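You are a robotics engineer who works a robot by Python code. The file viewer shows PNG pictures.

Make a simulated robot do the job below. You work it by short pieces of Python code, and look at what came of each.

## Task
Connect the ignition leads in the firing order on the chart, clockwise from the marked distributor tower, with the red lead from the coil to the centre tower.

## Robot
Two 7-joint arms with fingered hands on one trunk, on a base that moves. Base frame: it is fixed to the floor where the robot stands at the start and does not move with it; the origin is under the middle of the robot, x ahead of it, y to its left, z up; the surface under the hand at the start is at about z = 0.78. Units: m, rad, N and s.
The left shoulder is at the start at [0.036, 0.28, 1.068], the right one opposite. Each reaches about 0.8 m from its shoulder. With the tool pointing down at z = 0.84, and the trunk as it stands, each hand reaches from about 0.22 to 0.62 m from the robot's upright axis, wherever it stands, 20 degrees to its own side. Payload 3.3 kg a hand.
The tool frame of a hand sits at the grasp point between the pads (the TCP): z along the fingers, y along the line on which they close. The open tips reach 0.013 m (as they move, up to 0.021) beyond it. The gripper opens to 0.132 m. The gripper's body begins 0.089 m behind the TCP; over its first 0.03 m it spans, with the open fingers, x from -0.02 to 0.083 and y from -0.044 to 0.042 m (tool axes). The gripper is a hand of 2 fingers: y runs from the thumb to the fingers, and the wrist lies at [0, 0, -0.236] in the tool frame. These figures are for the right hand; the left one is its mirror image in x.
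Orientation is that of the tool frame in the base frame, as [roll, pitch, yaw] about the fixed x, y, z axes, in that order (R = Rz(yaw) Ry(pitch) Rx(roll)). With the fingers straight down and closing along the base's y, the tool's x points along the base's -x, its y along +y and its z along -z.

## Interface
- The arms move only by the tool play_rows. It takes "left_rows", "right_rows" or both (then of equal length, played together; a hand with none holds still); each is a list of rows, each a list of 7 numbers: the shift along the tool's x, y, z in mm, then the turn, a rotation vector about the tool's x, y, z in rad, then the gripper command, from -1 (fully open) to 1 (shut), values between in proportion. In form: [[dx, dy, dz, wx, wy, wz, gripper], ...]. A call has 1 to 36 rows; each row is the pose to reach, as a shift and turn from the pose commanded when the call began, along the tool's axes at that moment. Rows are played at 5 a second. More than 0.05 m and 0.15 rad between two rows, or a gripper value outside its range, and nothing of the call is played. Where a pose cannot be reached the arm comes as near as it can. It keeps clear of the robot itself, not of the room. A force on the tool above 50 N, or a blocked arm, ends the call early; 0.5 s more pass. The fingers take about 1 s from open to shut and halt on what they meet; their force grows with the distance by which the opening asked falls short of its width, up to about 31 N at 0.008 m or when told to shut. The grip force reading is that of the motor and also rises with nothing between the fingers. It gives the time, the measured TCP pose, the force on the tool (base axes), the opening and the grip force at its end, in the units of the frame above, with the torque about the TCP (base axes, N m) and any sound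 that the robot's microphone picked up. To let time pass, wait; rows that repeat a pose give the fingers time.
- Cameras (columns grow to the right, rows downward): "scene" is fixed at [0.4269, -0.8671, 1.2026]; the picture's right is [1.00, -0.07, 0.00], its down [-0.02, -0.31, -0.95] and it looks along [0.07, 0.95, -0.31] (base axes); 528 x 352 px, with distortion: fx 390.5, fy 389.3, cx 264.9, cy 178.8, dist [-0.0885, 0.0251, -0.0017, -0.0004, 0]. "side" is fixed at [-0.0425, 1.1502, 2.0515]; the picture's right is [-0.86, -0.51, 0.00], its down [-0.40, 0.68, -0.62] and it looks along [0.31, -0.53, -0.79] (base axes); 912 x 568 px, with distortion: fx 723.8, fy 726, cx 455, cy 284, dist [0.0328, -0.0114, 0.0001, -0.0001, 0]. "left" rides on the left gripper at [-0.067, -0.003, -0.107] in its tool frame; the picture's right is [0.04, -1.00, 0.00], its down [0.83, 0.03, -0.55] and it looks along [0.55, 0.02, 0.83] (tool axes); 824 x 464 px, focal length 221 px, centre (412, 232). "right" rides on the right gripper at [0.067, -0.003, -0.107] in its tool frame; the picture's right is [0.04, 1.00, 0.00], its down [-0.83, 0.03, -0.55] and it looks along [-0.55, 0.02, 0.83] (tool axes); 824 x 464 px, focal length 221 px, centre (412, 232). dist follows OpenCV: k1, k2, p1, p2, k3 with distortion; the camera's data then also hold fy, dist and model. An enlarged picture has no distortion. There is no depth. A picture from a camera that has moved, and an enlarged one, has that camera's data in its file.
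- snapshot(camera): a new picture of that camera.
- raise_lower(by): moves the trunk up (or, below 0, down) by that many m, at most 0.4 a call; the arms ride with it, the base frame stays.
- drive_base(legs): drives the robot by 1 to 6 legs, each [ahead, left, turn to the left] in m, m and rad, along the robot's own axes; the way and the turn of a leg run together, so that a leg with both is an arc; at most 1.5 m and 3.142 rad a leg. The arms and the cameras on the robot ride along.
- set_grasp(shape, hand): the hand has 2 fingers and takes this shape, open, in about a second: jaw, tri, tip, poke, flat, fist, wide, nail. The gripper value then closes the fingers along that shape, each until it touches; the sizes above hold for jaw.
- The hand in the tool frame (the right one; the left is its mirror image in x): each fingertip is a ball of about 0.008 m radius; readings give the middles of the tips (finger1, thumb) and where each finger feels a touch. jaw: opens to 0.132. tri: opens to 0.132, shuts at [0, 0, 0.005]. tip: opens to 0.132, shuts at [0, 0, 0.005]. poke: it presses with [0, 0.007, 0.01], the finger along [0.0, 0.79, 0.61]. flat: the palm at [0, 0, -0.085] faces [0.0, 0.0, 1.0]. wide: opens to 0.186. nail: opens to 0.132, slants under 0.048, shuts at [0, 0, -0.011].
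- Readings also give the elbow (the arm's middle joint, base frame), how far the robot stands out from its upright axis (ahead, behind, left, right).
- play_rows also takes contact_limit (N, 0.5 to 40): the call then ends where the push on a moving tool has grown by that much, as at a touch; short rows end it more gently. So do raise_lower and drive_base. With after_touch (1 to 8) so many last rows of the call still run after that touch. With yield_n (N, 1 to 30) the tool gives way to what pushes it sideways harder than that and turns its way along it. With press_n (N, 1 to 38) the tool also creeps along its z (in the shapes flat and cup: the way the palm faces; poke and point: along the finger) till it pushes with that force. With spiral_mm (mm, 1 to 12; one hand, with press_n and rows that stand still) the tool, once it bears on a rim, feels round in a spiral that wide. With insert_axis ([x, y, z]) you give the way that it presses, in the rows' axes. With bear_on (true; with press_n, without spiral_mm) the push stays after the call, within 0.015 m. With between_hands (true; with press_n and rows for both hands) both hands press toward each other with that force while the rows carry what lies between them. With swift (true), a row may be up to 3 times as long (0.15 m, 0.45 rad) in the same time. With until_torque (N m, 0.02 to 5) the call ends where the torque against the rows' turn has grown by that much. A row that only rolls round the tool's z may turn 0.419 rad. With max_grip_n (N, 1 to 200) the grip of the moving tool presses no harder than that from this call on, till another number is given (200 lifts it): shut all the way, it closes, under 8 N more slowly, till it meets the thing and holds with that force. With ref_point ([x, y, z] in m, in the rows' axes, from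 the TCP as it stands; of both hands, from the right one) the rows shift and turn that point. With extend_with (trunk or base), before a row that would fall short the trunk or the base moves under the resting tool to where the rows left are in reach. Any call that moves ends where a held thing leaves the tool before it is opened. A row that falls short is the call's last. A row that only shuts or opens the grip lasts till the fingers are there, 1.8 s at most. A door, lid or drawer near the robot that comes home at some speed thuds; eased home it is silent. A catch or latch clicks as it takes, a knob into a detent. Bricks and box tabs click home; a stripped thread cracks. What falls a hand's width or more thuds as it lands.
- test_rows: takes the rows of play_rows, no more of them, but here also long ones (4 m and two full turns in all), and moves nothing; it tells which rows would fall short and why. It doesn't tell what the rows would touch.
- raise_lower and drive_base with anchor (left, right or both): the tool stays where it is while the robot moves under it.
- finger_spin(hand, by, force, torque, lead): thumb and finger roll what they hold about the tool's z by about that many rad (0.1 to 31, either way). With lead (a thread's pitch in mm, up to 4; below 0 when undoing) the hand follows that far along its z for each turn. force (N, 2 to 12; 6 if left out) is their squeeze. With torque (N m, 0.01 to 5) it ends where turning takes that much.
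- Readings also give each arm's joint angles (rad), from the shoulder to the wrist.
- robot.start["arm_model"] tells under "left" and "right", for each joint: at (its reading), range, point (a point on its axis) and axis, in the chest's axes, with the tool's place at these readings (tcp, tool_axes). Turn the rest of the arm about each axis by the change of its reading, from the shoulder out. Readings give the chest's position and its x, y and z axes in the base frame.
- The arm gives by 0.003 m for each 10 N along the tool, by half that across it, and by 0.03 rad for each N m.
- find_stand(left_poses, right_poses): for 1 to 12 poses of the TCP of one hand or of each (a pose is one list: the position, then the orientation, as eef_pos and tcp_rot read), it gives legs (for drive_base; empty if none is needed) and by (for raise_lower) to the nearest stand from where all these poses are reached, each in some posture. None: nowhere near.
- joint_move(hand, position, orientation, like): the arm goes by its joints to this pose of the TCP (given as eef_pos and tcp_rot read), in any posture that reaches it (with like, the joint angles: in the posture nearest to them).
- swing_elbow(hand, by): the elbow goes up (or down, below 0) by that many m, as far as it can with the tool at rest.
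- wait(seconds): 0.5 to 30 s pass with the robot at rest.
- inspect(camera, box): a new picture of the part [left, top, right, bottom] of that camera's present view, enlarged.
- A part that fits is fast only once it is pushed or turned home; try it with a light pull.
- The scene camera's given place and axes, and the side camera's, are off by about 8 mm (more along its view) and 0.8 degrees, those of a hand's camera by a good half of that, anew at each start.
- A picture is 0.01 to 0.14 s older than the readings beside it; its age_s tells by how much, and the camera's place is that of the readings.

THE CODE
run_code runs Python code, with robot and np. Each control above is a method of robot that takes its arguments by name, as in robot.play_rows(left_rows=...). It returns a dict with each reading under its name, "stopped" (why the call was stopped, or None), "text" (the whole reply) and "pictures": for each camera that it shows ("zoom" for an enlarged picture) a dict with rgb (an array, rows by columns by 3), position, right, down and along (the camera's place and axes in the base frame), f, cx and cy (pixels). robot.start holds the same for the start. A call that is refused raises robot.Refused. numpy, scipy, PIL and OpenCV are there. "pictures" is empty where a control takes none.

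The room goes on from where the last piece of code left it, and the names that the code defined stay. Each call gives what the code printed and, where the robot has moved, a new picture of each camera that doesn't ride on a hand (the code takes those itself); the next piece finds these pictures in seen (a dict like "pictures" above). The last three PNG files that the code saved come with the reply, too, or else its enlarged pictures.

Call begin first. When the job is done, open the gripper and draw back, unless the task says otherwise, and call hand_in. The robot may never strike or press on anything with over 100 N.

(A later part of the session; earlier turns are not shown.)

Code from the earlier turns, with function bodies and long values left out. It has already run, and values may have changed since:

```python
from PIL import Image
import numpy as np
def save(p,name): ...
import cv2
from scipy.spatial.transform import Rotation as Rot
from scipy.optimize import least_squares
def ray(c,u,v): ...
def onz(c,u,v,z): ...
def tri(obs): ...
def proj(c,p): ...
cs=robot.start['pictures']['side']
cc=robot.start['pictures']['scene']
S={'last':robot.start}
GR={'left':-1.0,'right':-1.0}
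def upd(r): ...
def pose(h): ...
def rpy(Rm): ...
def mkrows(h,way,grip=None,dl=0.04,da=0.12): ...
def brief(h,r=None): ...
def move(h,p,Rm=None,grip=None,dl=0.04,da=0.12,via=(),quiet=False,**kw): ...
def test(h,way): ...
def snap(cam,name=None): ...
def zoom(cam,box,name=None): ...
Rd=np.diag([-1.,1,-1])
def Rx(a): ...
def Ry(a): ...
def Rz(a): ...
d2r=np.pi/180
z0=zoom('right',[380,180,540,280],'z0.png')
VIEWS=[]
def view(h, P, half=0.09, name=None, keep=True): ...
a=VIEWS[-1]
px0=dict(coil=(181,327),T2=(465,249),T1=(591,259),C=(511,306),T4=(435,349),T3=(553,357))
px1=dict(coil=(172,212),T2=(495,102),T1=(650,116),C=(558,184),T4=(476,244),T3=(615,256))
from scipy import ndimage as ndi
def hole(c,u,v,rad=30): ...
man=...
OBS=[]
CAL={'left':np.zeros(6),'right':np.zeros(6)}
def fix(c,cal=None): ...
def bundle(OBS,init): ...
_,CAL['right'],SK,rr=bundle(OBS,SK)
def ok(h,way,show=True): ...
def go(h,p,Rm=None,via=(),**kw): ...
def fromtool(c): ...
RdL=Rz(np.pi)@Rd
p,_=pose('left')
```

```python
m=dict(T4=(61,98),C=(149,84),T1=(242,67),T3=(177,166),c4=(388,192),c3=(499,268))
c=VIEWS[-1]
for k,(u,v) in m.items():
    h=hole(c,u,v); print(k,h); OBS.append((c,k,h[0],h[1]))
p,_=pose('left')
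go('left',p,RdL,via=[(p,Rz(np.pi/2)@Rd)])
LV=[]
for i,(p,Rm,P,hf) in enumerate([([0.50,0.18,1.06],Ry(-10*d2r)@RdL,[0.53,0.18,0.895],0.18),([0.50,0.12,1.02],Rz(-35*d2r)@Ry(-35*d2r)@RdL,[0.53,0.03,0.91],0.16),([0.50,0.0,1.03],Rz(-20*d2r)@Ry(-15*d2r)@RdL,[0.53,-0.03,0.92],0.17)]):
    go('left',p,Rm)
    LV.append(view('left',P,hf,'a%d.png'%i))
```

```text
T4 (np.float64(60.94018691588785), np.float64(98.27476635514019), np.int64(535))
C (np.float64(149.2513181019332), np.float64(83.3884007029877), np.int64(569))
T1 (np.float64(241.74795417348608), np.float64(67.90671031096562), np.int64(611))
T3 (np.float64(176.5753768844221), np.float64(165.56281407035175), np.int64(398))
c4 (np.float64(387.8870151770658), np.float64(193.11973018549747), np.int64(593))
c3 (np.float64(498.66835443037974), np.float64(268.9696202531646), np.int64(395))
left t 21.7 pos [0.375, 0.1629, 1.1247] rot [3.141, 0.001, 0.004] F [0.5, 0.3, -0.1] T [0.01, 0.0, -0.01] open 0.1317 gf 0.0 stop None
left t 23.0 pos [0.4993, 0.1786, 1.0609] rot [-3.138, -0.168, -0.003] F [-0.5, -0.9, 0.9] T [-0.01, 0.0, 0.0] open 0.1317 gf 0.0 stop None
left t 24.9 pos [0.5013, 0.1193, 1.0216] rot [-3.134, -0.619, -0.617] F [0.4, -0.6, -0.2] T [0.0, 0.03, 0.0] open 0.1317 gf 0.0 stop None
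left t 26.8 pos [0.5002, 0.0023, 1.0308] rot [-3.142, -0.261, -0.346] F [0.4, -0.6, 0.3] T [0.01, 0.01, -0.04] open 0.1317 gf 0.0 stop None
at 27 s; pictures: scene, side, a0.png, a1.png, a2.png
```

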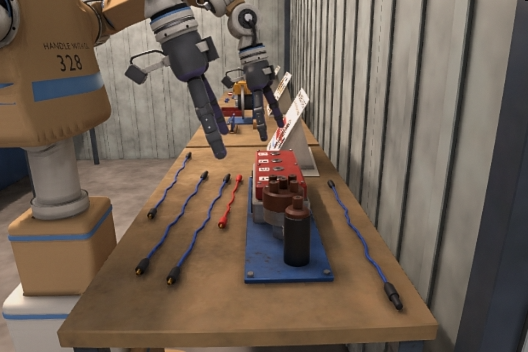

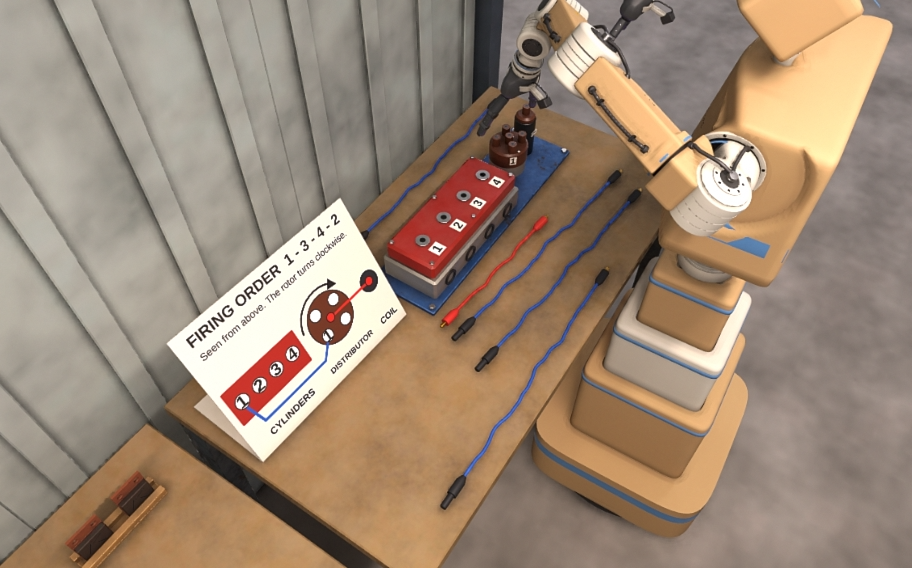

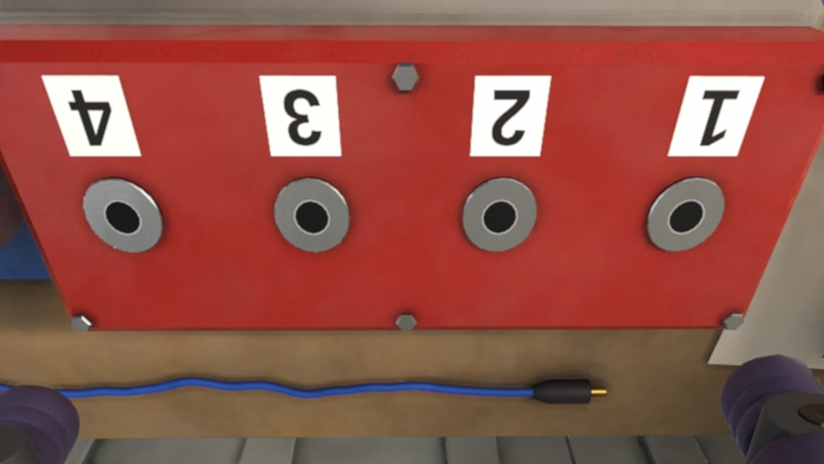

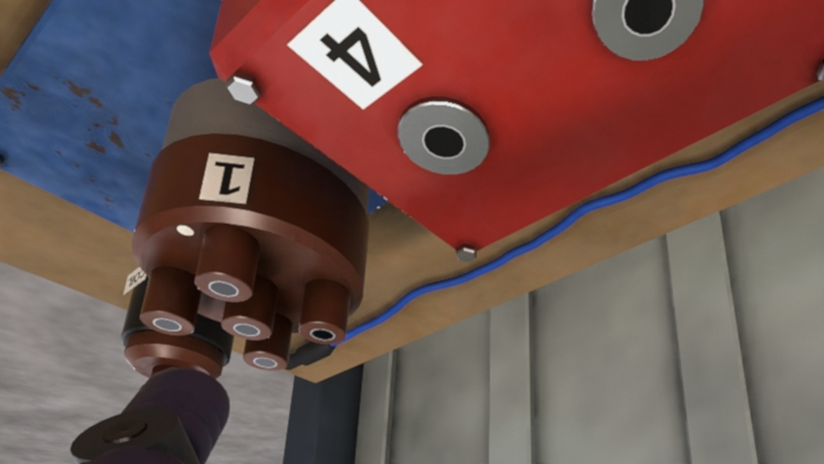

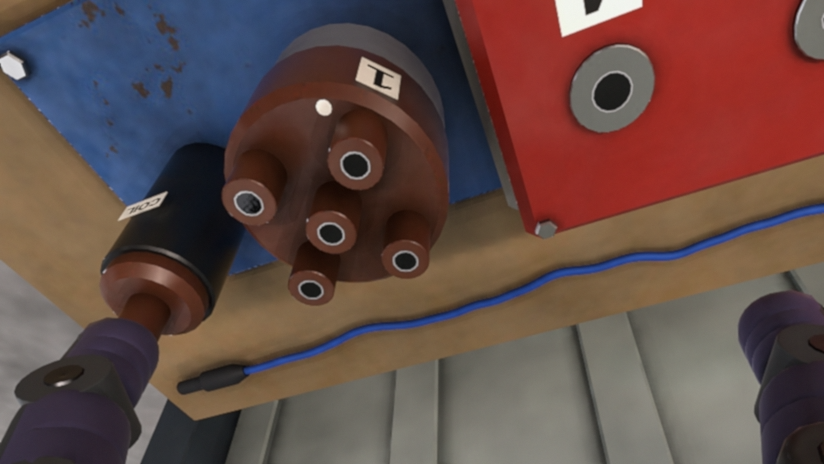

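```python
mm=[dict(c4=(122,217),c3=(311,217),c2=(499,217),c1=(686,217)),
    dict(c4=(443,141),T1=(223,288),T2=(167,325),C=(246,329),T3=(322,334),T4=(265,362)),
    dict(c4=(612,92),T1=(355,165),T2=(248,204),C=(330,233),T3=(405,260),T4=(310,289))]
def addobs(c,m):
    for k,(u,v) in m.items():
        h=hole(c,u,v)
        if h is None or np.hypot(h[0]-u,h[1]-v)>2.0: print('manual',k,h); h=(u,v)
        OBS.append((c,k,h[0],h[1]))
for c,m in zip(LV,mm): addobs(c,m)
SK.update(c4=np.array([.525,.06,.895]),c3=np.array([.527,.14,.895]),c2=np.array([.53,.22,.895]),c1=np.array([.535,.3,.895]))
CAL['left'],CAL['right'],SK2,rr=bundle([(fromtool(c),k,u,v) for c,k,u,v in OBS],SK)
SK.update(SK2)
LV=[]
for i,(p,Rm,P,hf) in enumerate([([0.48,0.26,0.98],Ry(-35*d2r)@RdL,[0.53,0.23,0.895],0.15),([0.50,0.30,1.0],Rz(-40*d2r)@Ry(-25*d2r)@RdL,[0.53,0.22,0.895],0.15)]):
    go('left',p,Rm,via=[([0.48,0.15,1.05],Ry(-20*d2r)@RdL)] if i==0 else [])
    LV.append(view('left',P,hf,'a%d.png'%i))
```

```text
manual T2 None
manual C None
manual T4 None
rms mm 0.32623721131174344 max 1.2974241581829828
left [ 0.0011  0.001   0.0058 -0.0065 -0.0003  0.0007] [0.0007 0.0009 0.0007 0.0037 0.0026 0.0021]
right [ 0.0001 -0.0019  0.006  -0.0063  0.0079 -0.0062] [0.0004 0.0005 0.0004 0.0016 0.0014 0.002 ]
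coil [ 0.5315 -0.1692  0.9309] [0.0003 0.0003 0.0005]
T2 [ 0.494  -0.0756  0.9317] [0.0002 0.0002 0.0004]
T1 [ 0.4962 -0.0323  0.9315] [0.0002 0.0002 0.0004]
C [ 0.5167 -0.0549  0.9315] [0.0002 0.0002 0.0004]
T4 [ 0.5373 -0.0775  0.9316] [0.0002 0.0002 0.0004]
T3 [ 0.5393 -0.0343  0.9315] [0.0002 0.0002 0.0004]
c4 [0.522  0.0587 0.8964] [0.0002 0.0003 0.0004]
c3 [0.5255 0.138  0.8961] [0.0003 0.0003 0.0005]
left t 29.5 pos [0.4804, 0.2578, 0.9785] rot [3.138, -0.607, -0.003] F [-0.5, -0.6, 0.2] T [0.02, 0.0, 0.02] open 0.1317 gf 0.1 stop None
left t 31.1 pos [0.4985, 0.3003, 1.0] rot [-3.139, -0.443, -0.699] F [0.2, -0.8, 0.3] T [-0.01, 0.04, 0.02] open 0.1317 gf 0.0 stop None
at 31 s; pictures: scene, side, a0.png, a1.png
```

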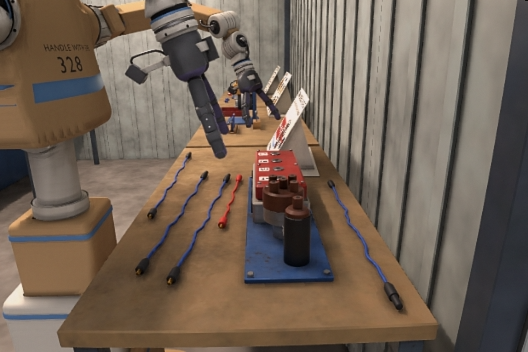

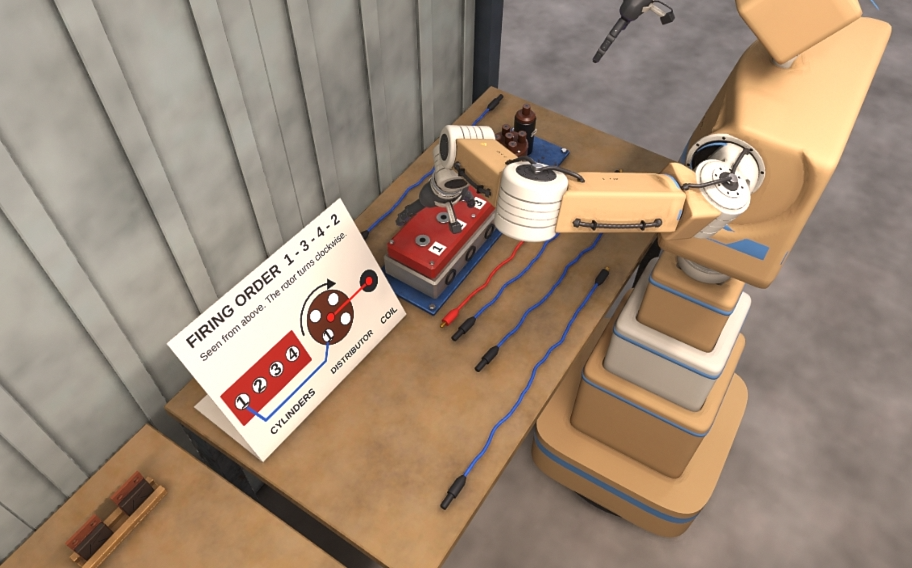

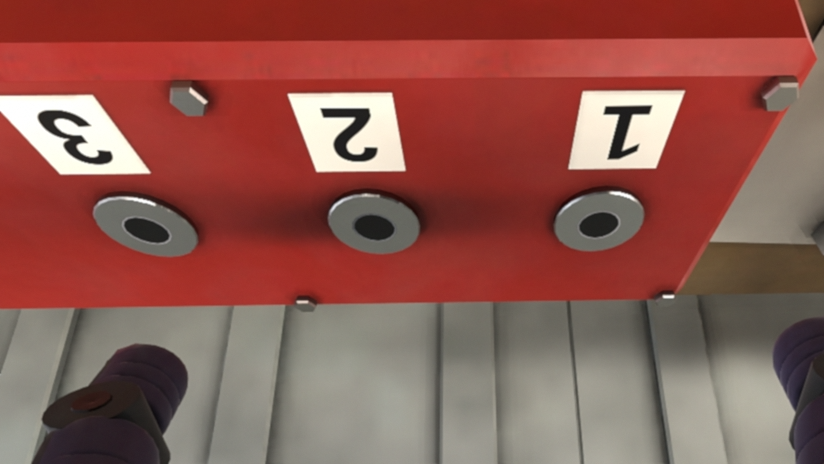

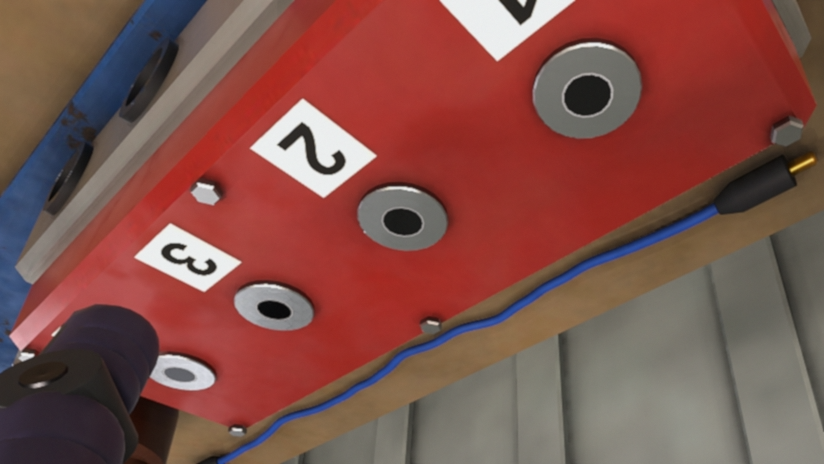

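```python
mm=[dict(c3=(146,230),c2=(374,227),c1=(598,225)),dict(c1=(587,95),c2=(403,221),c3=(274,309),c4=(178,374))]
for c,m in zip(LV,mm): addobs(c,m)
CAL['left'],CAL['right'],SK2,rr=bundle([(fromtool(c),k,u,v) for c,k,u,v in OBS],SK)
SK.update(SK2)
def F(c): return fix(fromtool(c))
go('left',[0.40,0.28,1.06],Ry(-15*d2r)@RdL)
print('chart', onz(cs,407,316,0.78),onz(cs,263,461,0.78),onz(cs,195,405,0.78))
print(tri([(cs,340,198),(cc,311,100)]),tri([(cs,167,343),(cc,304,88)]))
print('table',onz(cs,497,87,0.78),onz(cs,165,408,0.78),onz(cc,58,333,0.78),onz(cc,438,327,0.78))
v=view('left',[0.40,0.38,0.79],0.16,'a0.png',keep=False)
save(v['full'],'a1.png')
```

```text
rms mm 0.36661878689937166 max 1.2688505399376702
left [ 0.001  -0.0009  0.0043 -0.017   0.0022  0.0038] [0.0005 0.0006 0.0004 0.0021 0.0016 0.0013]
right [ 0.0005 -0.0018  0.0059 -0.007   0.0073 -0.0073] [0.0004 0.0005 0.0003 0.0016 0.0013 0.0018]
coil [ 0.5317 -0.169   0.9312] [0.0003 0.0003 0.0005]
T2 [ 0.4941 -0.0754  0.9318] [0.0002 0.0002 0.0004]
T1 [ 0.4963 -0.0321  0.9315] [0.0002 0.0002 0.0004]
C [ 0.5169 -0.0547  0.9317] [0.0002 0.0002 0.0004]
T4 [ 0.5374 -0.0773  0.9319] [0.0002 0.0002 0.0004]
T3 [ 0.5395 -0.0341  0.9317] [0.0002 0.0002 0.0004]
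c4 [0.5223 0.0592 0.8964] [0.0002 0.0002 0.0004]
c3 [0.5259 0.1387 0.8959] [0.0002 0.0002 0.0004]
c2 [0.5299 0.2184 0.8953] [0.0003 0.0003 0.0005]
c1 [0.5342 0.2985 0.8947] [0.0004 0.0003 0.0005]
left t 32.8 pos [0.4015, 0.2793, 1.0606] rot [-3.136, -0.26, 0.002] F [0.4, -0.9, 0.1] T [0.01, 0.03, -0.02] open 0.1317 gf 0.1 stop None
chart [0.5067 0.419  0.78  ] [0.559  0.8336 0.78  ] [0.7499 0.8095 0.78  ]
(array([0.6635, 0.3992, 1.0483]), [7.6, 7.6]) (array([0.7111, 0.8169, 1.0498]), [8.1, 8.1])
table [ 0.716  -0.3768  0.78  ] [0.7958 0.8438 0.78  ] [ 0.1332 -0.3505  0.78  ] [ 0.7454 -0.3786  0.78  ]
at 33 s; pictures: scene, side, a0.png, a1.png
```

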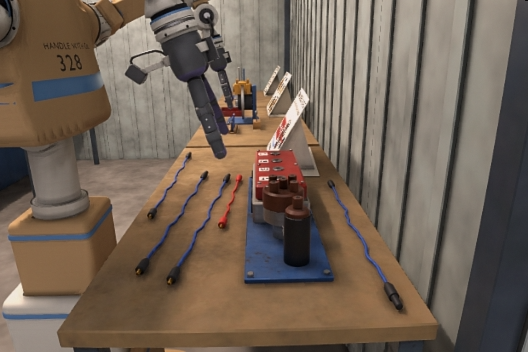

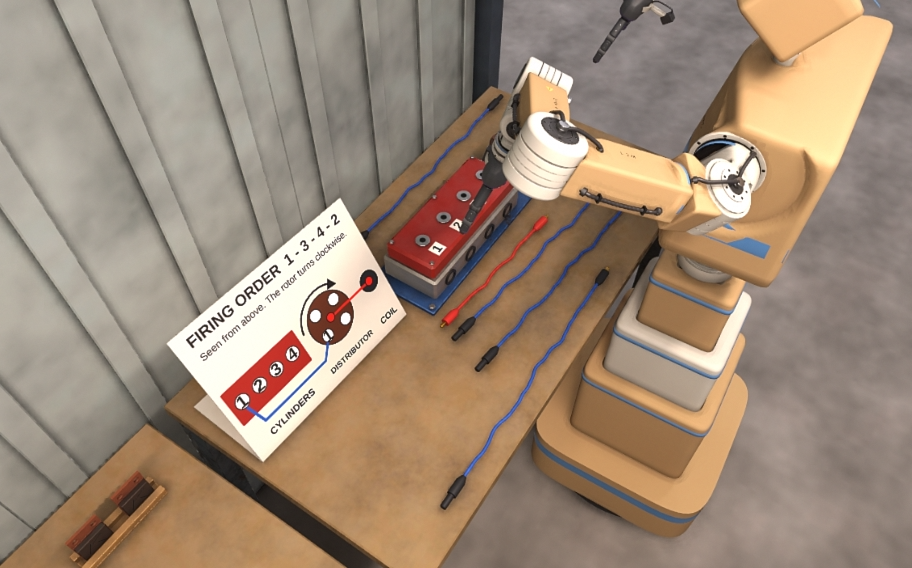

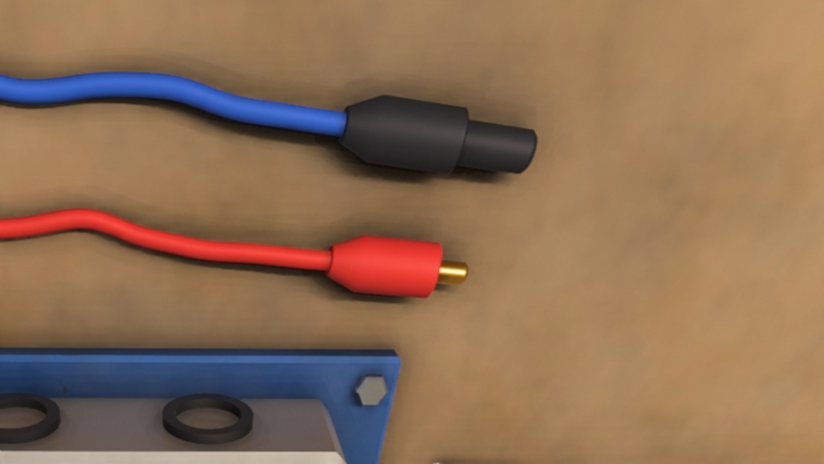

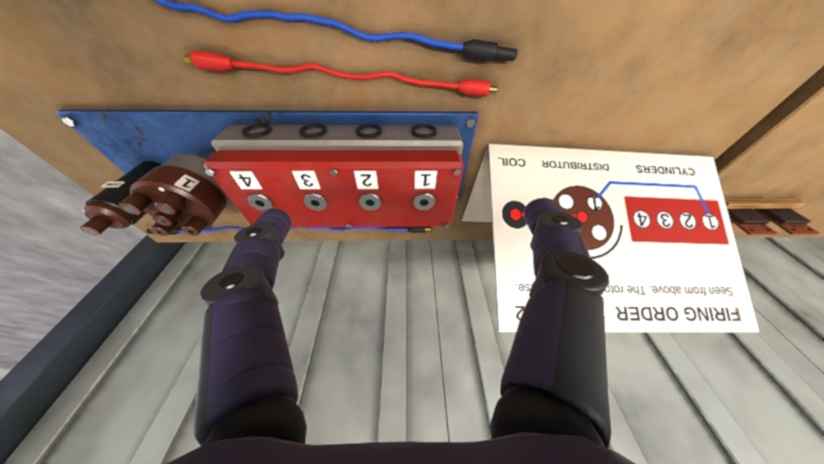

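```python
f=F(v); z=0.791
def dd(a,b,z=0.791): return np.linalg.norm(onz(f,*a,z)-onz(f,*b,z))*1000
print('red dia',dd((400,238),(392,296)),'len',dd((329,261),(438,269)),'taper',dd((329,261),(356,263)),'pin',dd((438,270),(467,273)),dd((455,262),(452,284)),'cable',dd((300,247),(298,268)))
print('blue dia',dd((425,100),(412,170)),'len',dd((342,124),(463,140)),'taper',dd((342,124),(375,128)),'tube',dd((463,142),(532,151)),dd((500,124),(491,171)))
print(onz(f,438,269,z),onz(f,329,261,z),onz(f,463,140,z),onz(f,342,124,z))
AM=robot.start['arm_model']
def fk(h,q,full=False):
    m=AM[h]; Rm=np.eye(3); t=np.zeros(3); pts=[];axs=[]
    for i in range(7):
        a=np.array(m['axis'][i]); a=a/np.linalg.norm(a); p=np.array(m['point'][i])
        pts.append(Rm@p+t); axs.append(Rm@a)
        Ri=Rot.from_rotvec(a*(q[i]-m['at'][i])).as_matrix()
        t=t+Rm@(p-Ri@p); Rm=Rm@Ri
    P=Rm@np.array(m['tcp'])+t; RR=Rm@np.array(m['tool_axes']).T
    return (P,RR,np.array(pts),np.array(axs)) if full else (P,RR)
def chest():
    r=S['last']; return np.array(r['chest position']),np.array(r['chest axes']).T
cp,cR=chest()
for h in ('left','right'):
    P,RR=fk(h,S['last'][h+'_joint angles']); print(cp+cR@P,pose(h)[0],np.abs(cR@RR-pose(h)[1]).max(),S['last'][h+'_joint angles'])
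def ik(h,p,Rm,cp,cR,q0=None,n=12,seed=0):
    rg=np.array(AM[h]['range']); mid=rg.mean(1); hw=(rg[:,1]-rg[:,0])/2
    pt=cR.T@(np.array(p)-cp); Rt=cR.T@Rm; rs=np.random.RandomState(seed); out=[]
    for k in range(n):
        q=np.array(q0,float) if (q0 is not None and k==0) else mid+hw*rs.uniform(-.7,.7,7)
        for it in range(80):
            P,RR,pts,axs=fk(h,q,True)
            e=np.r_[pt-P,0.3*Rot.from_matrix(Rt@RR.T).as_rotvec()]
            J=np.vstack([np.cross(axs,P-pts).T,0.3*axs.T])
            Ji=J.T@np.linalg.inv(J@J.T+1e-4*np.eye(6))
            g=-((q-mid)/hw)**5*0.3
            dq=Ji@e+(np.eye(7)-Ji@J)@g*(it<65)
            dq*=min(1,0.4/np.abs(dq).max()); q=np.clip(q+dq,rg[:,0],rg[:,1])
        if np.linalg.norm(e)<0.002:
            out.append((float((hw-np.abs(q-mid)).min()),q,cp+cR@pts[3]))
    out.sort(key=lambda x:-x[0]); return out
print(S['last']['text'])
```

```text
red dia 20.163733914031553 len 44.05111532364043 taper 10.837801380656783 pin 11.983250193553483 7.779799575613564 cable 7.1479364127849525
blue dia 19.609026943757453 len 44.49961309785954 taper 11.976657815735832 tube 25.99573016661284 13.484762834564792
[0.4213 0.3939 0.791 ] [0.4167 0.3501 0.791 ] [0.3808 0.3935 0.791 ] [0.3746 0.3495 0.791 ]
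[0.4005 0.2796 1.0594] [0.4015 0.2793 1.0606] 0.0039049316898200903 [2.171, 0.717, -2.016, 2.098, -1.26, 0.098, 1.344]
[ 0.3966 -0.3012  1.0799] [ 0.3977 -0.3007  1.0799] 0.002446190853078387 [2.37, 0.778, -2.194, 2.213, -1.147, 0.07, 1.354]
time: 32.8
left_eef_pos: [0.4015, 0.2793, 1.0606]
left_tcp_rot: [-3.136, -0.26, 0.002]
left_wrist_force: [0.4, -0.9, 0.1]
left_ft_torque: [0.01, 0.03, -0.02]
left_opening: 0.1317
left_finger_force: 0.1
left_shape: jaw
left_fingertips: [[-0.0008, 0.0741, 0.0056], [0.0009, -0.0753, 0.0046]]
left_joint angles: [2.171, 0.717, -2.016, 2.098, -1.26, 0.098, 1.344]
left_elbow: [0.2255, 0.4509, 1.3912]
right_eef_pos: [0.3977, -0.3007, 1.0799]
right_tcp_rot: [3.139, 0.349, 3.14]
right_wrist_force: [0.1, -0.2, -0.7]
right_ft_torque: [-0.02, 0.01, -0.01]
right_opening: 0.132
right_finger_force: 0.2
right_shape: jaw
right_fingertips: [[0.0002, 0.0746, 0.0043], [-0.0002, -0.0742, 0.0057]]
right_joint angles: [2.37, 0.778, -2.194, 2.213, -1.147, 0.07, 1.354]
right_elbow: [0.1912, -0.465, 1.4112]
left joints allow a turn about the tool's z of: [4.363, -1.571]
trunk travel left (down, up): [-0.55, 0.211]
robot x, y, heading: [-0.0005, 0.0, 0.003]
stands out: [0.414, 0.28, 0.522, 0.541]
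chest position: [0.0043, -0.0007, 1.2704]
chest axes: [[0.9999, 0.0, -0.0121], [0.0, 1.0, 0.0002], [0.0121, -0.0002, 0.9999]]
at 33 s; pictures: none, as the robot has not moved
```

```python
Z=np.array([0,0,1.])
def unit(v): v=np.array(v,float); return v/np.linalg.norm(v)
def frame(h,z,c):
    x=c if h=='right' else -c
    return np.array([x,np.cross(z,x),z]).T
def Rpick(h,ang,al=45):
    t=np.array([np.cos(ang*d2r),np.sin(ang*d2r),0]); a=al*d2r
    return frame(h,t*np.sin(a)-Z*np.cos(a),t*np.cos(a)+Z*np.sin(a))
def Rins(h,ang,al=45):
    t=np.array([np.cos(ang*d2r),np.sin(ang*d2r),0]); b=(90-al)*d2r
    return frame(h,t*np.sin(b)-Z*np.cos(b),-t*np.cos(b)-Z*np.sin(b))
def gv(o): return float(np.clip(1-o/0.066,-1,1))
def grip(h,g,n=1,**kw):
    GR[h]=g
    r=upd(robot.play_rows(**{h+'_rows':[[0,0,0,0,0,0,g]]*n},**kw)); brief(h,r); print('  tips',r[h+'_fingertips']); return r
for o in (0.06,0.04,0.02):
    grip('right',gv(o),2)
snap('right','r.png')
zoom('scene',[120,30,300,170],'z.png')
def chk(h,p,Rm,base,zc=1.27,n=5):
    cR=Rz(base[2]*d2r); cp=np.array([base[0],base[1],zc])+cR@[0.004,0,0]
    s=ik(h,p,Rm,cp,cR,n=n)
    return ('%.2f'%s[0][0],np.round(s[0][1],2),np.round(s[0][2],2)) if s else None
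for zc in (1.15,1.27):
  for base in [(0,0,0),(-0.1,-0.2,0),(-0.15,-0.3,0),(-0.15,0.2,0),(-0.1,0.1,0)]:
    print(zc,base)
    print('  L pick',chk('left',[0.285,-0.2,0.79],Rpick('left',-96),base,zc))
    print('  L ins ',chk('left',[0.496,-0.032,0.955],Rins('left',-20),base,zc))
    print('  R pick',chk('right',[0.285,-0.2,0.79],Rpick('right',-96),base,zc))
    print('  R ins ',chk('right',[0.496,-0.032,0.955],Rins('right',87),base,zc))
```

```text
right t 35.1 pos [0.3978, -0.3007, 1.0802] rot [3.139, 0.349, 3.14] F [-0.1, -0.1, -0.6] T [0.02, 0.03, -0.01] open 0.0593 gf 0.0 stop None
  tips [[-0.0003, 0.0373, 0.0047], [-0.0003, -0.038, 0.0052]]
right t 36.4 pos [0.3977, -0.3007, 1.0801] rot [3.139, 0.349, 3.14] F [-0.2, 0.2, 0.5] T [-0.01, 0.04, -0.03] open 0.0396 gf 0.0 stop None
  tips [[0.001, 0.0268, 0.0046], [-0.0001, -0.028, 0.0043]]
right t 37.6 pos [0.3978, -0.3007, 1.0801] rot [3.139, 0.349, 3.14] F [-0.4, -0.8, -0.2] T [-0.01, 0.02, 0.01] open 0.0181 gf 0.1 stop None
  tips [[0.0004, 0.0147, 0.0041], [0.0003, -0.016, 0.0042]]
1.15 (0, 0, 0)
  L pick ('0.21', array([ 0.81, -0.2 , -1.1 ,  1.26, -1.05, -0.46,  2.31]), array([0.23, 0.2 , 0.96]))
  L ins  ('0.32', array([ 1.85, -0.05, -1.77,  1.61, -1.14, -0.49,  1.3 ]), array([0.3 , 0.24, 1.22]))
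  R pick None
  R ins  ('0.55', array([ 1.64,  0.37, -1.6 ,  1.22, -0.91,  0.51, -0.47]), array([ 0.3 , -0.36,  1.17]))
1.15 (-0.1, -0.2, 0)
  L pick ('0.42', array([ 1.04,  0.37, -1.23,  1.42, -1.05,  0.06,  2.3 ]), array([0.17, 0.16, 1.01]))
  L ins  ('0.48', array([ 1.61,  0.56, -1.51,  1.56, -0.99, -0.42,  0.51]), array([0.18, 0.21, 1.16]))
  R pick None
  R ins  None
1.15 (-0.15, -0.3, 0)
  L pick ('0.43', array([ 1.19,  0.51, -1.39,  1.19, -1.04,  0.39,  2.11]), array([0.12, 0.1 , 1.05]))
  L ins  ('0.53', array([ 1.54,  0.66, -1.39,  1.24, -0.93, -0.22,  0.11]), array([0.12, 0.14, 1.15]))
  R pick None
  R ins  None
1.15 (-0.15, 0.2, 0)
  L pick None
  L ins  None
  R pick None
  R ins  None
1.15 (-0.1, 0.1, 0)
  L pick None
  L ins  None
  R pick ('0.00', array([ 1.62, -0.23, -2.55,  1.19, -1.47,  0.33, -0.19]), array([ 0.2 , -0.1 ,  1.14]))
  R ins  None
1.27 (0, 0, 0)
  L pick ('0.12', array([ 0.66, -0.28, -1.16,  0.78, -0.77, -0.27,  1.84]), array([0.2 , 0.18, 1.06]))
  L ins  ('0.39', array([ 0.68, -0.01, -0.94,  1.58, -0.36, -1.34, -0.53]), array([0.22, 0.25, 1.05]))
  R pick None
  R ins  ('0.60', array([ 1.36,  0.31, -1.54,  1.05, -0.87,  0.4 , -0.72]), array([ 0.3 , -0.34,  1.21]))
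1.27 (-0.1, -0.2, 0)
  L pick ('0.52', array([ 0.86,  0.2 , -1.23,  0.91, -0.95,  0.12,  1.87]), array([0.15, 0.11, 1.09]))
  L ins  ('0.73', array([ 1.19,  0.55, -1.33,  1.46, -0.73, -0.59,  0.13]), array([0.17, 0.21, 1.18]))
  R pick None
  R ins  None
1.27 (-0.15, -0.3, 0)
  L pick ('0.52', array([ 1.05,  0.22, -1.6 ,  0.56, -0.89,  0.63,  1.82]), array([0.12, 0.02, 1.13]))
  L ins  ('0.78', array([ 1.21,  0.62, -1.29,  1.14, -0.69, -0.28, -0.13]), array([0.11, 0.13, 1.19]))
  R pick None
  R ins  None
1.27 (-0.15, 0.2, 0)
  L pick None
  L ins  None
  R pick ('0.18', array([ 0.76, -0.07, -0.76,  0.32,  0.99, -1.38,  2.82]), array([ 0.09, -0.04,  1.07]))
  R ins  None
1.27 (-0.1, 0.1, 0)
  L pick None
  L ins  None
  R pick ('0.14', array([ 0.89, -0.1 , -0.86,  0.33, -1.33, -1.6 , -1.18]), array([ 0.16, -0.13,  1.1 ]))
  R ins  None
at 38 s; pictures: scene, side, r.png, z.png
```

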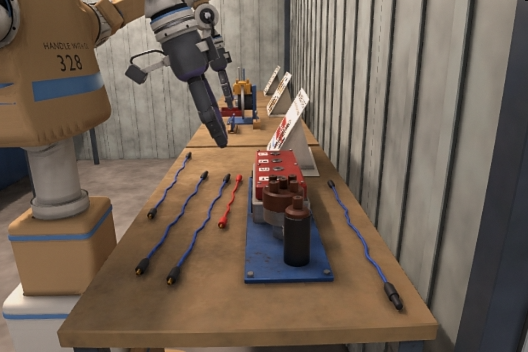

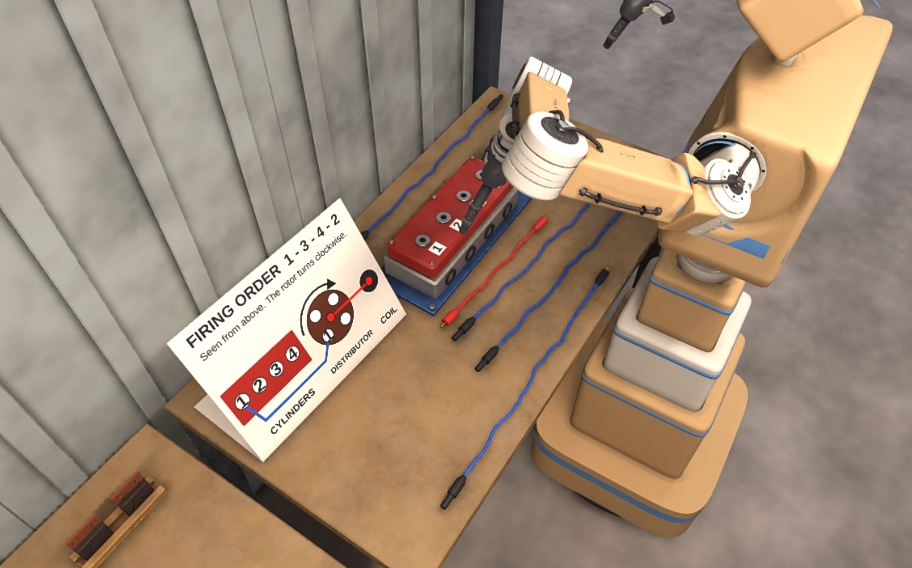

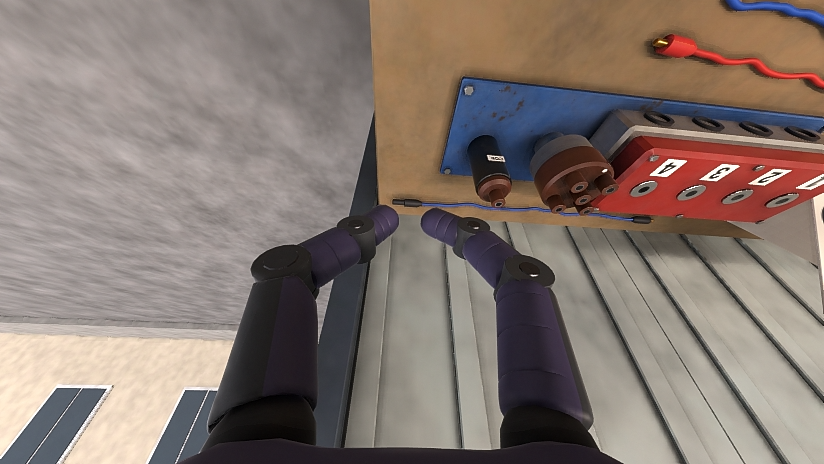

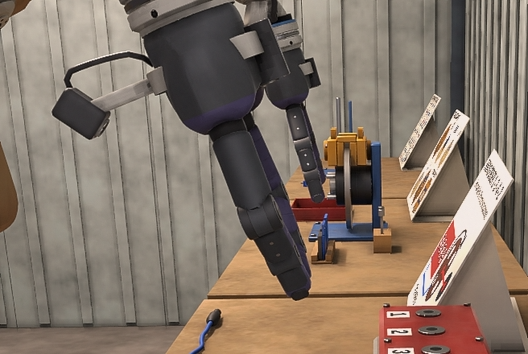

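```python
def hz(h,box,name=None):
    z=zoom(h,box,name); z['tool']=pose(h); z['hand']=h; return z
def tplane(c,u,v,x=0.0):
    f=F(c); p,Rm=c['tool']; o,d=ray(f,u,v); o=Rm.T@(o-p); d=Rm.T@d
    return o+d*(x-o[0])/d[0]
def drawgrid(c,name):
    f=F(c); p,Rm=c['tool']; im=c['rgb'].copy()
    for y in np.arange(-0.06,0.061,0.01):
        a=proj(f,p+Rm@[0,y,0.02]);b=proj(f,p+Rm@[0,y,-0.06]); cv2.line(im,tuple(int(x) for x in a),tuple(int(x) for x in b),(255,255,0) if abs(y)>1e-6 else (255,0,0),1)
    for zz in np.arange(-0.06,0.021,0.01):
        a=proj(f,p+Rm@[0,-0.06,zz]);b=proj(f,p+Rm@[0,0.06,zz]); cv2.line(im,tuple(int(x) for x in a),tuple(int(x) for x in b),(255,255,0) if abs(zz)>1e-6 else (255,0,0),1)
    Image.fromarray(im).save(name)
grip('right',gv(0.024),2)
drawgrid(hz('right',[252,170,572,350]),'a0.png')
r=upd(robot.set_grasp(shape='tip',hand='right')); grip('right',gv(0.024),2)
drawgrid(hz('right',[252,170,572,350]),'a1.png')
r=upd(robot.set_grasp(shape='jaw',hand='right')); grip('right',gv(0.04),2)
drawgrid(hz('right',[252,170,572,350]),'a2.png')
```

```text
right t 38.3 pos [0.3978, -0.3007, 1.0801] rot [3.139, 0.349, 3.14] F [0.1, -0.8, -0.2] T [-0.02, 0.01, -0.01] open 0.0239 gf 0.0 stop None
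  tips [[-0.0002, 0.0187, 0.005], [-0.0003, -0.0207, 0.0053]]
right t 42.1 pos [0.3977, -0.3007, 1.0801] rot [3.139, 0.349, 3.14] F [-1.1, 0.0, 0.5] T [0.01, 0.01, 0.05] open 0.0253 gf 0.1 stop None
  tips [[0.0008, 0.0204, 0.0052], [-0.0004, -0.0202, 0.0036]]
right t 45.4 pos [0.3978, -0.3007, 1.0802] rot [3.139, 0.349, 3.14] F [1.2, 0.1, 0.7] T [-0.02, -0.01, -0.02] open 0.0407 gf 0.1 stop None
  tips [[-0.0003, 0.0267, 0.0046], [-0.0003, -0.029, 0.0044]]
at 45 s; pictures: scene, side, a0.png, a1.png, a2.png
```

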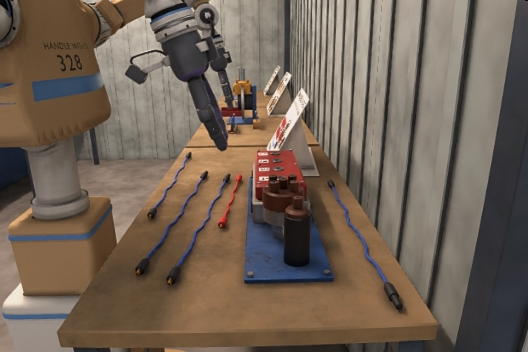

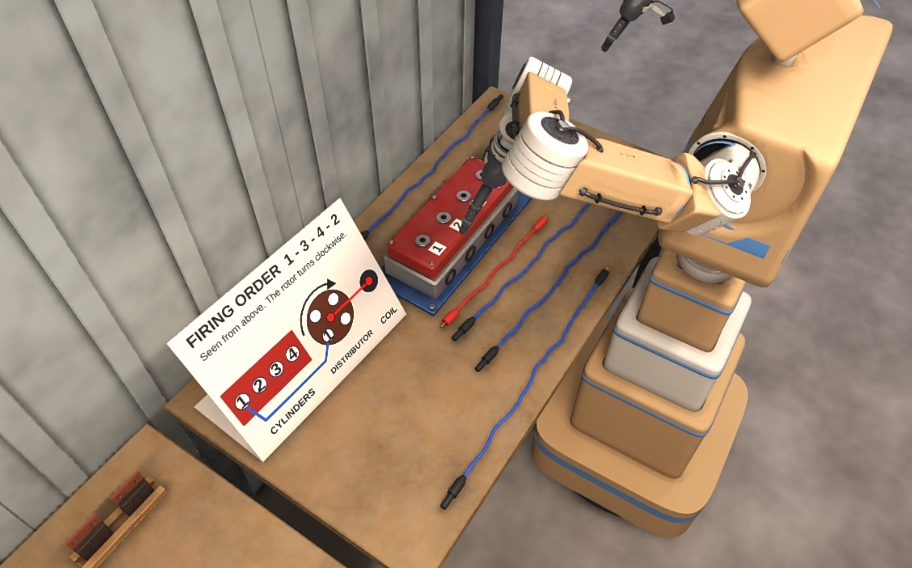

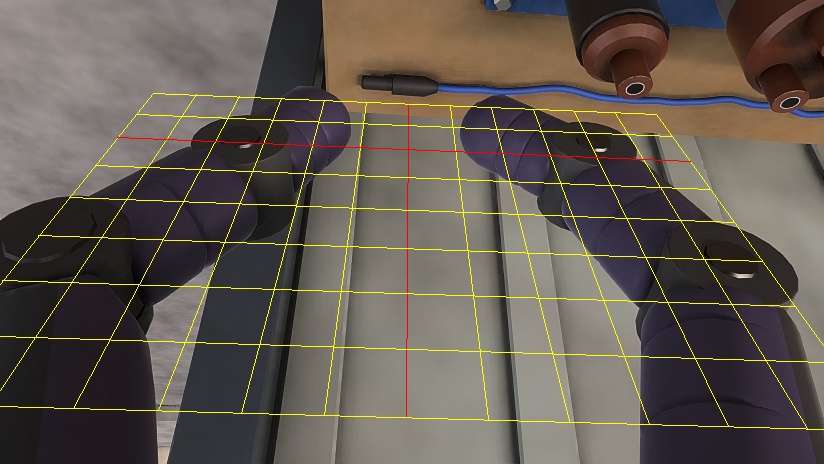

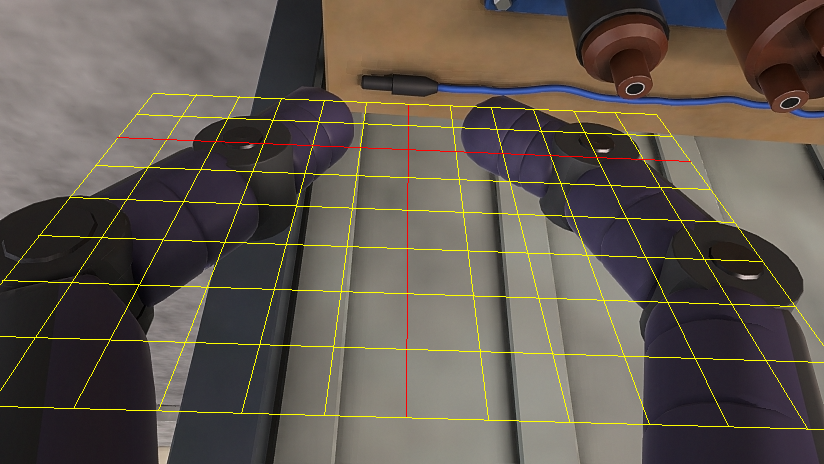

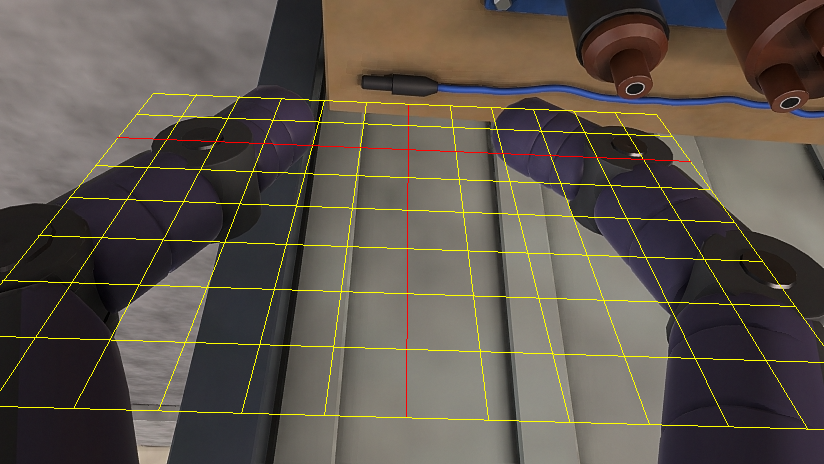

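```python
def base(): return np.array(S['last']['robot x, y, heading'],float)
def drive(x,y,th,**kw):
    b=base(); d=Rz(-b[2])@np.array([x-b[0],y-b[1],0]); dt=th*d2r-b[2]
    legs=[]
    if np.linalg.norm(d)>0.003: legs.append([float(d[0]),float(d[1]),0.0])
    if abs(dt)>0.01: legs.append([0.0,0.0,float(dt)])
    r=upd(robot.drive_base(legs=legs,**kw)); print('base',r['robot x, y, heading'],'stop',r['stopped'],'L',r['left_eef_pos'],'R',r['right_eef_pos']); return r
drive(-0.1,-0.2,0)
Rp=Rpick('left',-96)
print(ok('left',[([0.29,-0.14,0.95],Rp),([0.285,-0.2,0.79],Rp)]))
print(ok('left',[([0.29,-0.14,0.95],Rp),([0.285,-0.2,0.79],Rp),([0.29,-0.14,1.0],Rp),([0.496,-0.032,1.0],Rins('left',-35)),([0.496,-0.032,0.95],Rins('left',-35))]))
```

```text
base [-0.0315, -0.0591, 0.002] stop stopped in leg 1: the robot was blocked (the scanner: something stands in the base's way); the commanded pose is now the measured one L [0.372, 0.2212, 1.0592] R [0.3691, -0.3602, 1.0812]
True
True
at 50 s; pictures: scene, side
```

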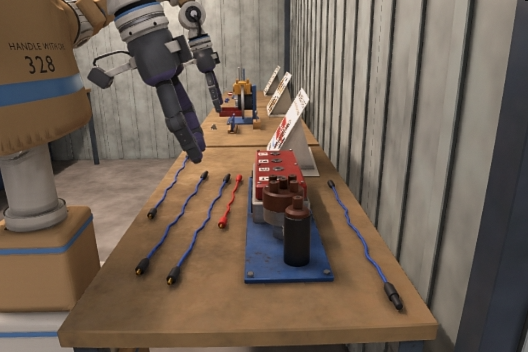

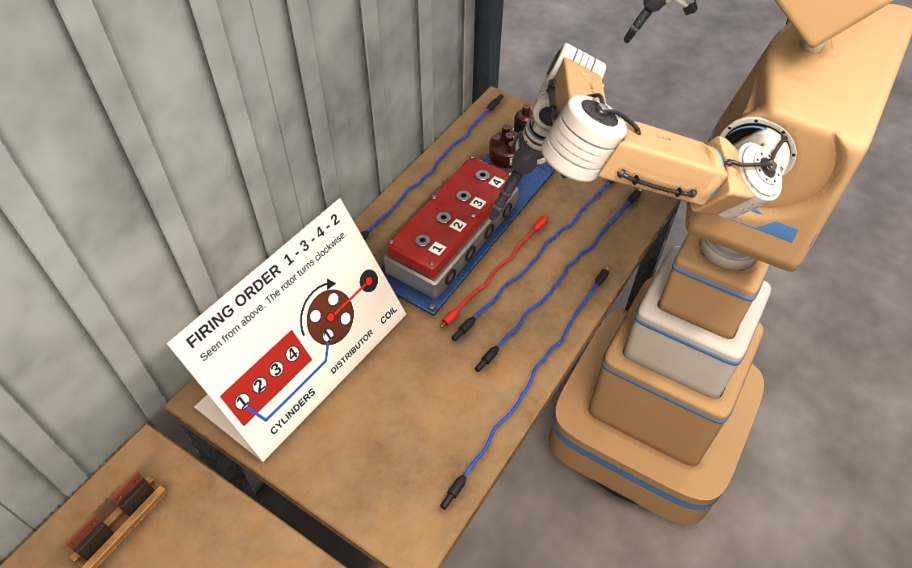

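```python
go('left',[0.30,-0.13,0.93],Rp,via=[([0.33,0.1,1.03],Rz(60*d2r)@RdL)],grip=gv(0.05))
print(S['last']['left_joint angles'],S['last']['left_elbow'])
v=view('left',[0.285,-0.2,0.79],0.09,'a0.png',keep=False); save(v['full'],'a1.png')
```

```text
left t 53.8 pos [0.3006, -0.1292, 0.9309] rot [3.141, 0.78, 1.464] F [-0.6, -0.5, 0.1] T [0.03, -0.02, 0.0] open 0.0503 gf 0.0 stop None
[1.342, 0.279, -1.74, 1.688, -0.618, 0.002, 2.768] [0.2719, 0.275, 1.1953]
at 54 s; pictures: scene, side, a0.png, a1.png
```

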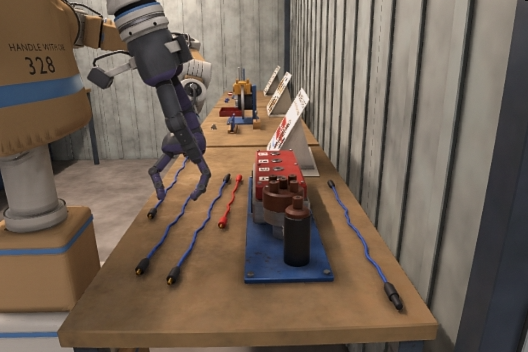

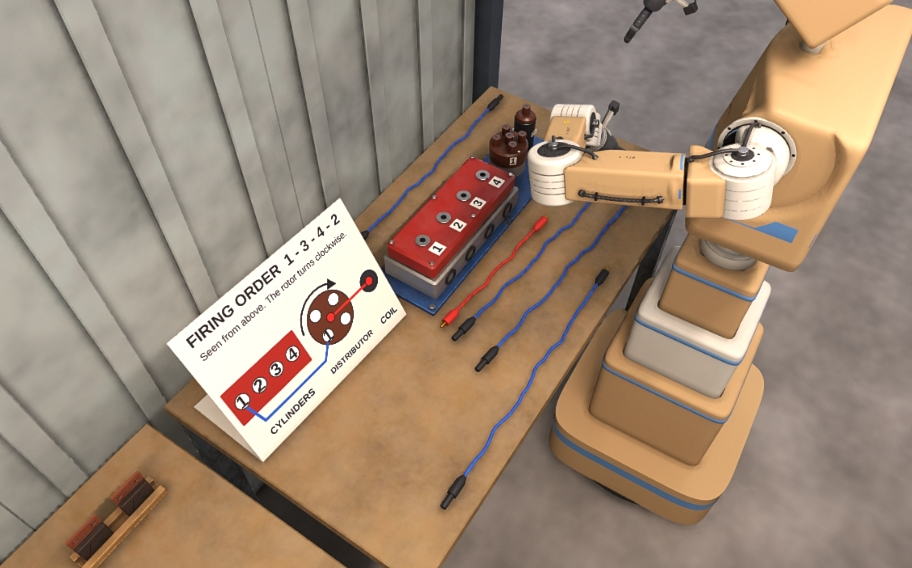

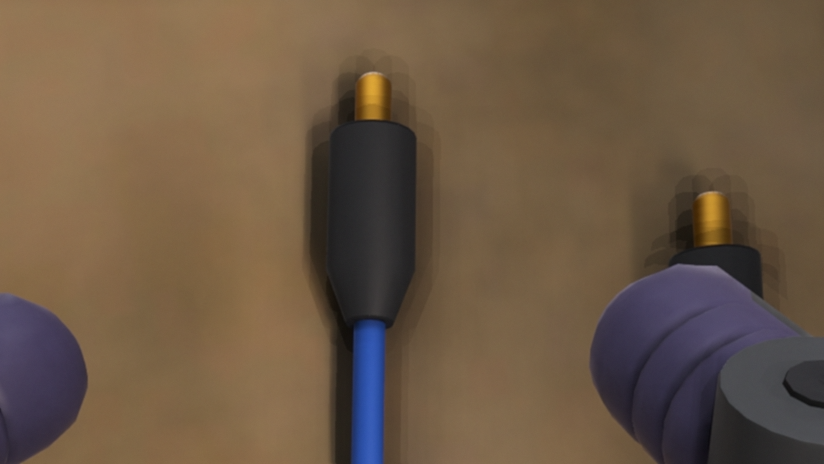

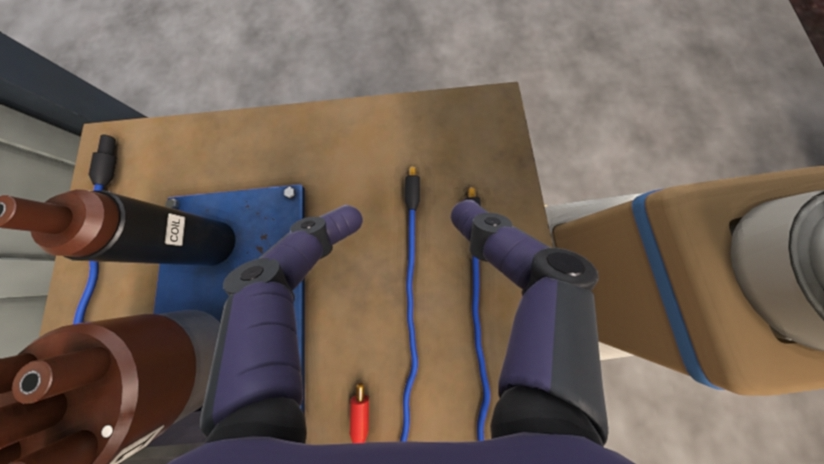

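```python
v1=v; f=F(v1)
full=dict(v1['full']); full['tool']=v1['tool']; full['hand']='left'
print('T2 predicted',proj(F(full),SK['T2']),'seen (31,381)')
A=onz(f,373,126,0.79);B=onz(f,370,318,0.79); print(A,B,np.linalg.norm(A-B),np.degrees(np.arctan2(*(A-B)[1::-1])),onz(f,373,74,0.79))
t=unit(A-B); G=A-t*0.021
Rp=Rpick('left',np.degrees(np.arctan2(t[1],t[0])))
go('left',G+[0,0,0.04]-Rp[:,2]*0.005,Rp,grip=gv(0.044))
v=view('left',G,0.07,'a0.png',keep=False)
```

```text
T2 predicted [ 41.382  382.3262] seen (31,381)
[ 0.2892 -0.2202  0.79  ] [ 0.2958 -0.1775  0.79  ] 0.04317265455716185 -98.82470650575159 [ 0.2875 -0.2322  0.79  ]
left t 54.9 pos [0.2928, -0.1952, 0.8345] rot [3.138, 0.79, 1.412] F [0.5, 0.1, -0.4] T [0.01, -0.02, 0.02] open 0.0443 gf 0.0 stop None
at 55 s; pictures: scene, side, a0.png
```

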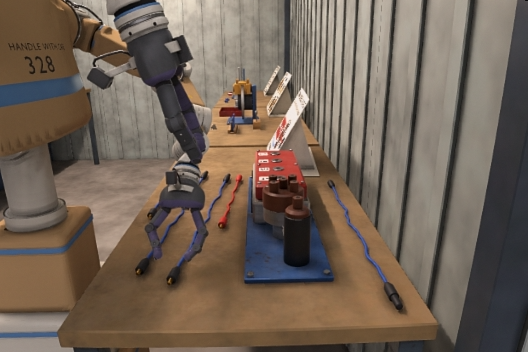

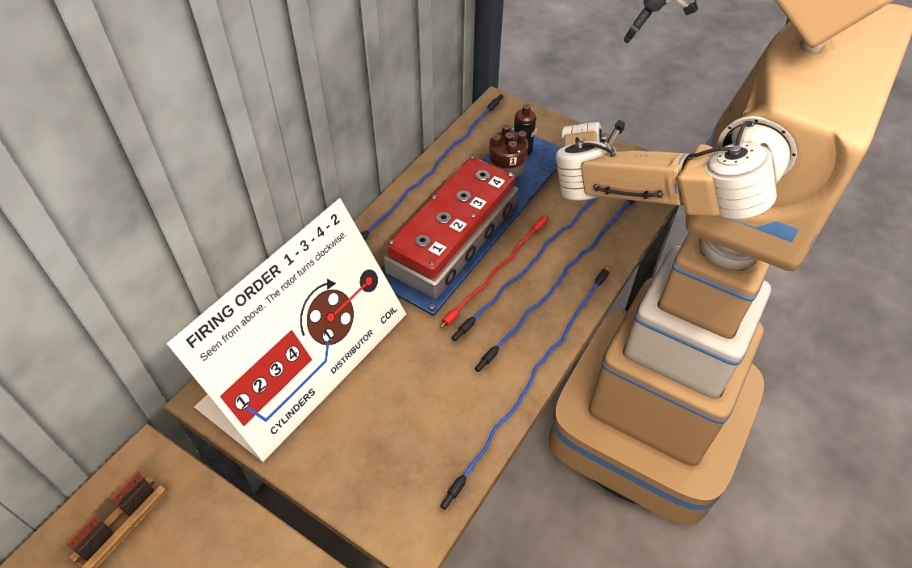

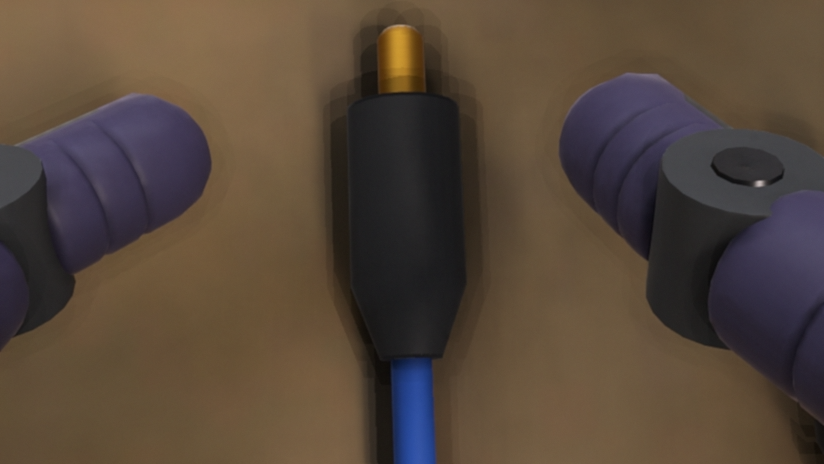

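```python
v2=v; f1,f2=F(v1),F(v2)
print('tip',tri([(f1,373.5,74),(f2,401,28)]))
print('shoulderL',tri([(f1,327.5,272),(f2,350.5,284)]),'shoulderR',tri([(f1,415.5,270),(f2,466.5,282)]))
print('frontL',tri([(f1,331,133),(f2,347,110)]),'frontR',tri([(f1,416,135),(f2,459,106)]))
print('exit',tri([(f1,370,319),(f2,411.5,357)]))
for f,w,uv in ((f1,87,(372,230)),(f2,115,(407,230))):
    o,d=ray(f,*uv); dep=0.020*f['f']/w; print(o+d*dep/(d@f['along']))
```

```text
tip (array([ 0.2871, -0.2306,  0.7931]), [0.5, 0.5])
shoulderL (array([ 0.3034, -0.1906,  0.7846]), [0.1, 0.1]) shoulderR (array([ 0.2845, -0.1866,  0.7898]), [0.3, 0.3])
frontL (array([ 0.2983, -0.2177,  0.7948]), [0.2, 0.2]) frontR (array([ 0.2802, -0.2148,  0.7945]), [0.4, 0.4])
exit (array([ 0.2956, -0.1762,  0.7937]), [0.3, 0.3])
[ 0.2922 -0.2036  0.7709]
[ 0.2921 -0.1984  0.7816]
at 55 s; pictures: none, as the robot has not moved
```

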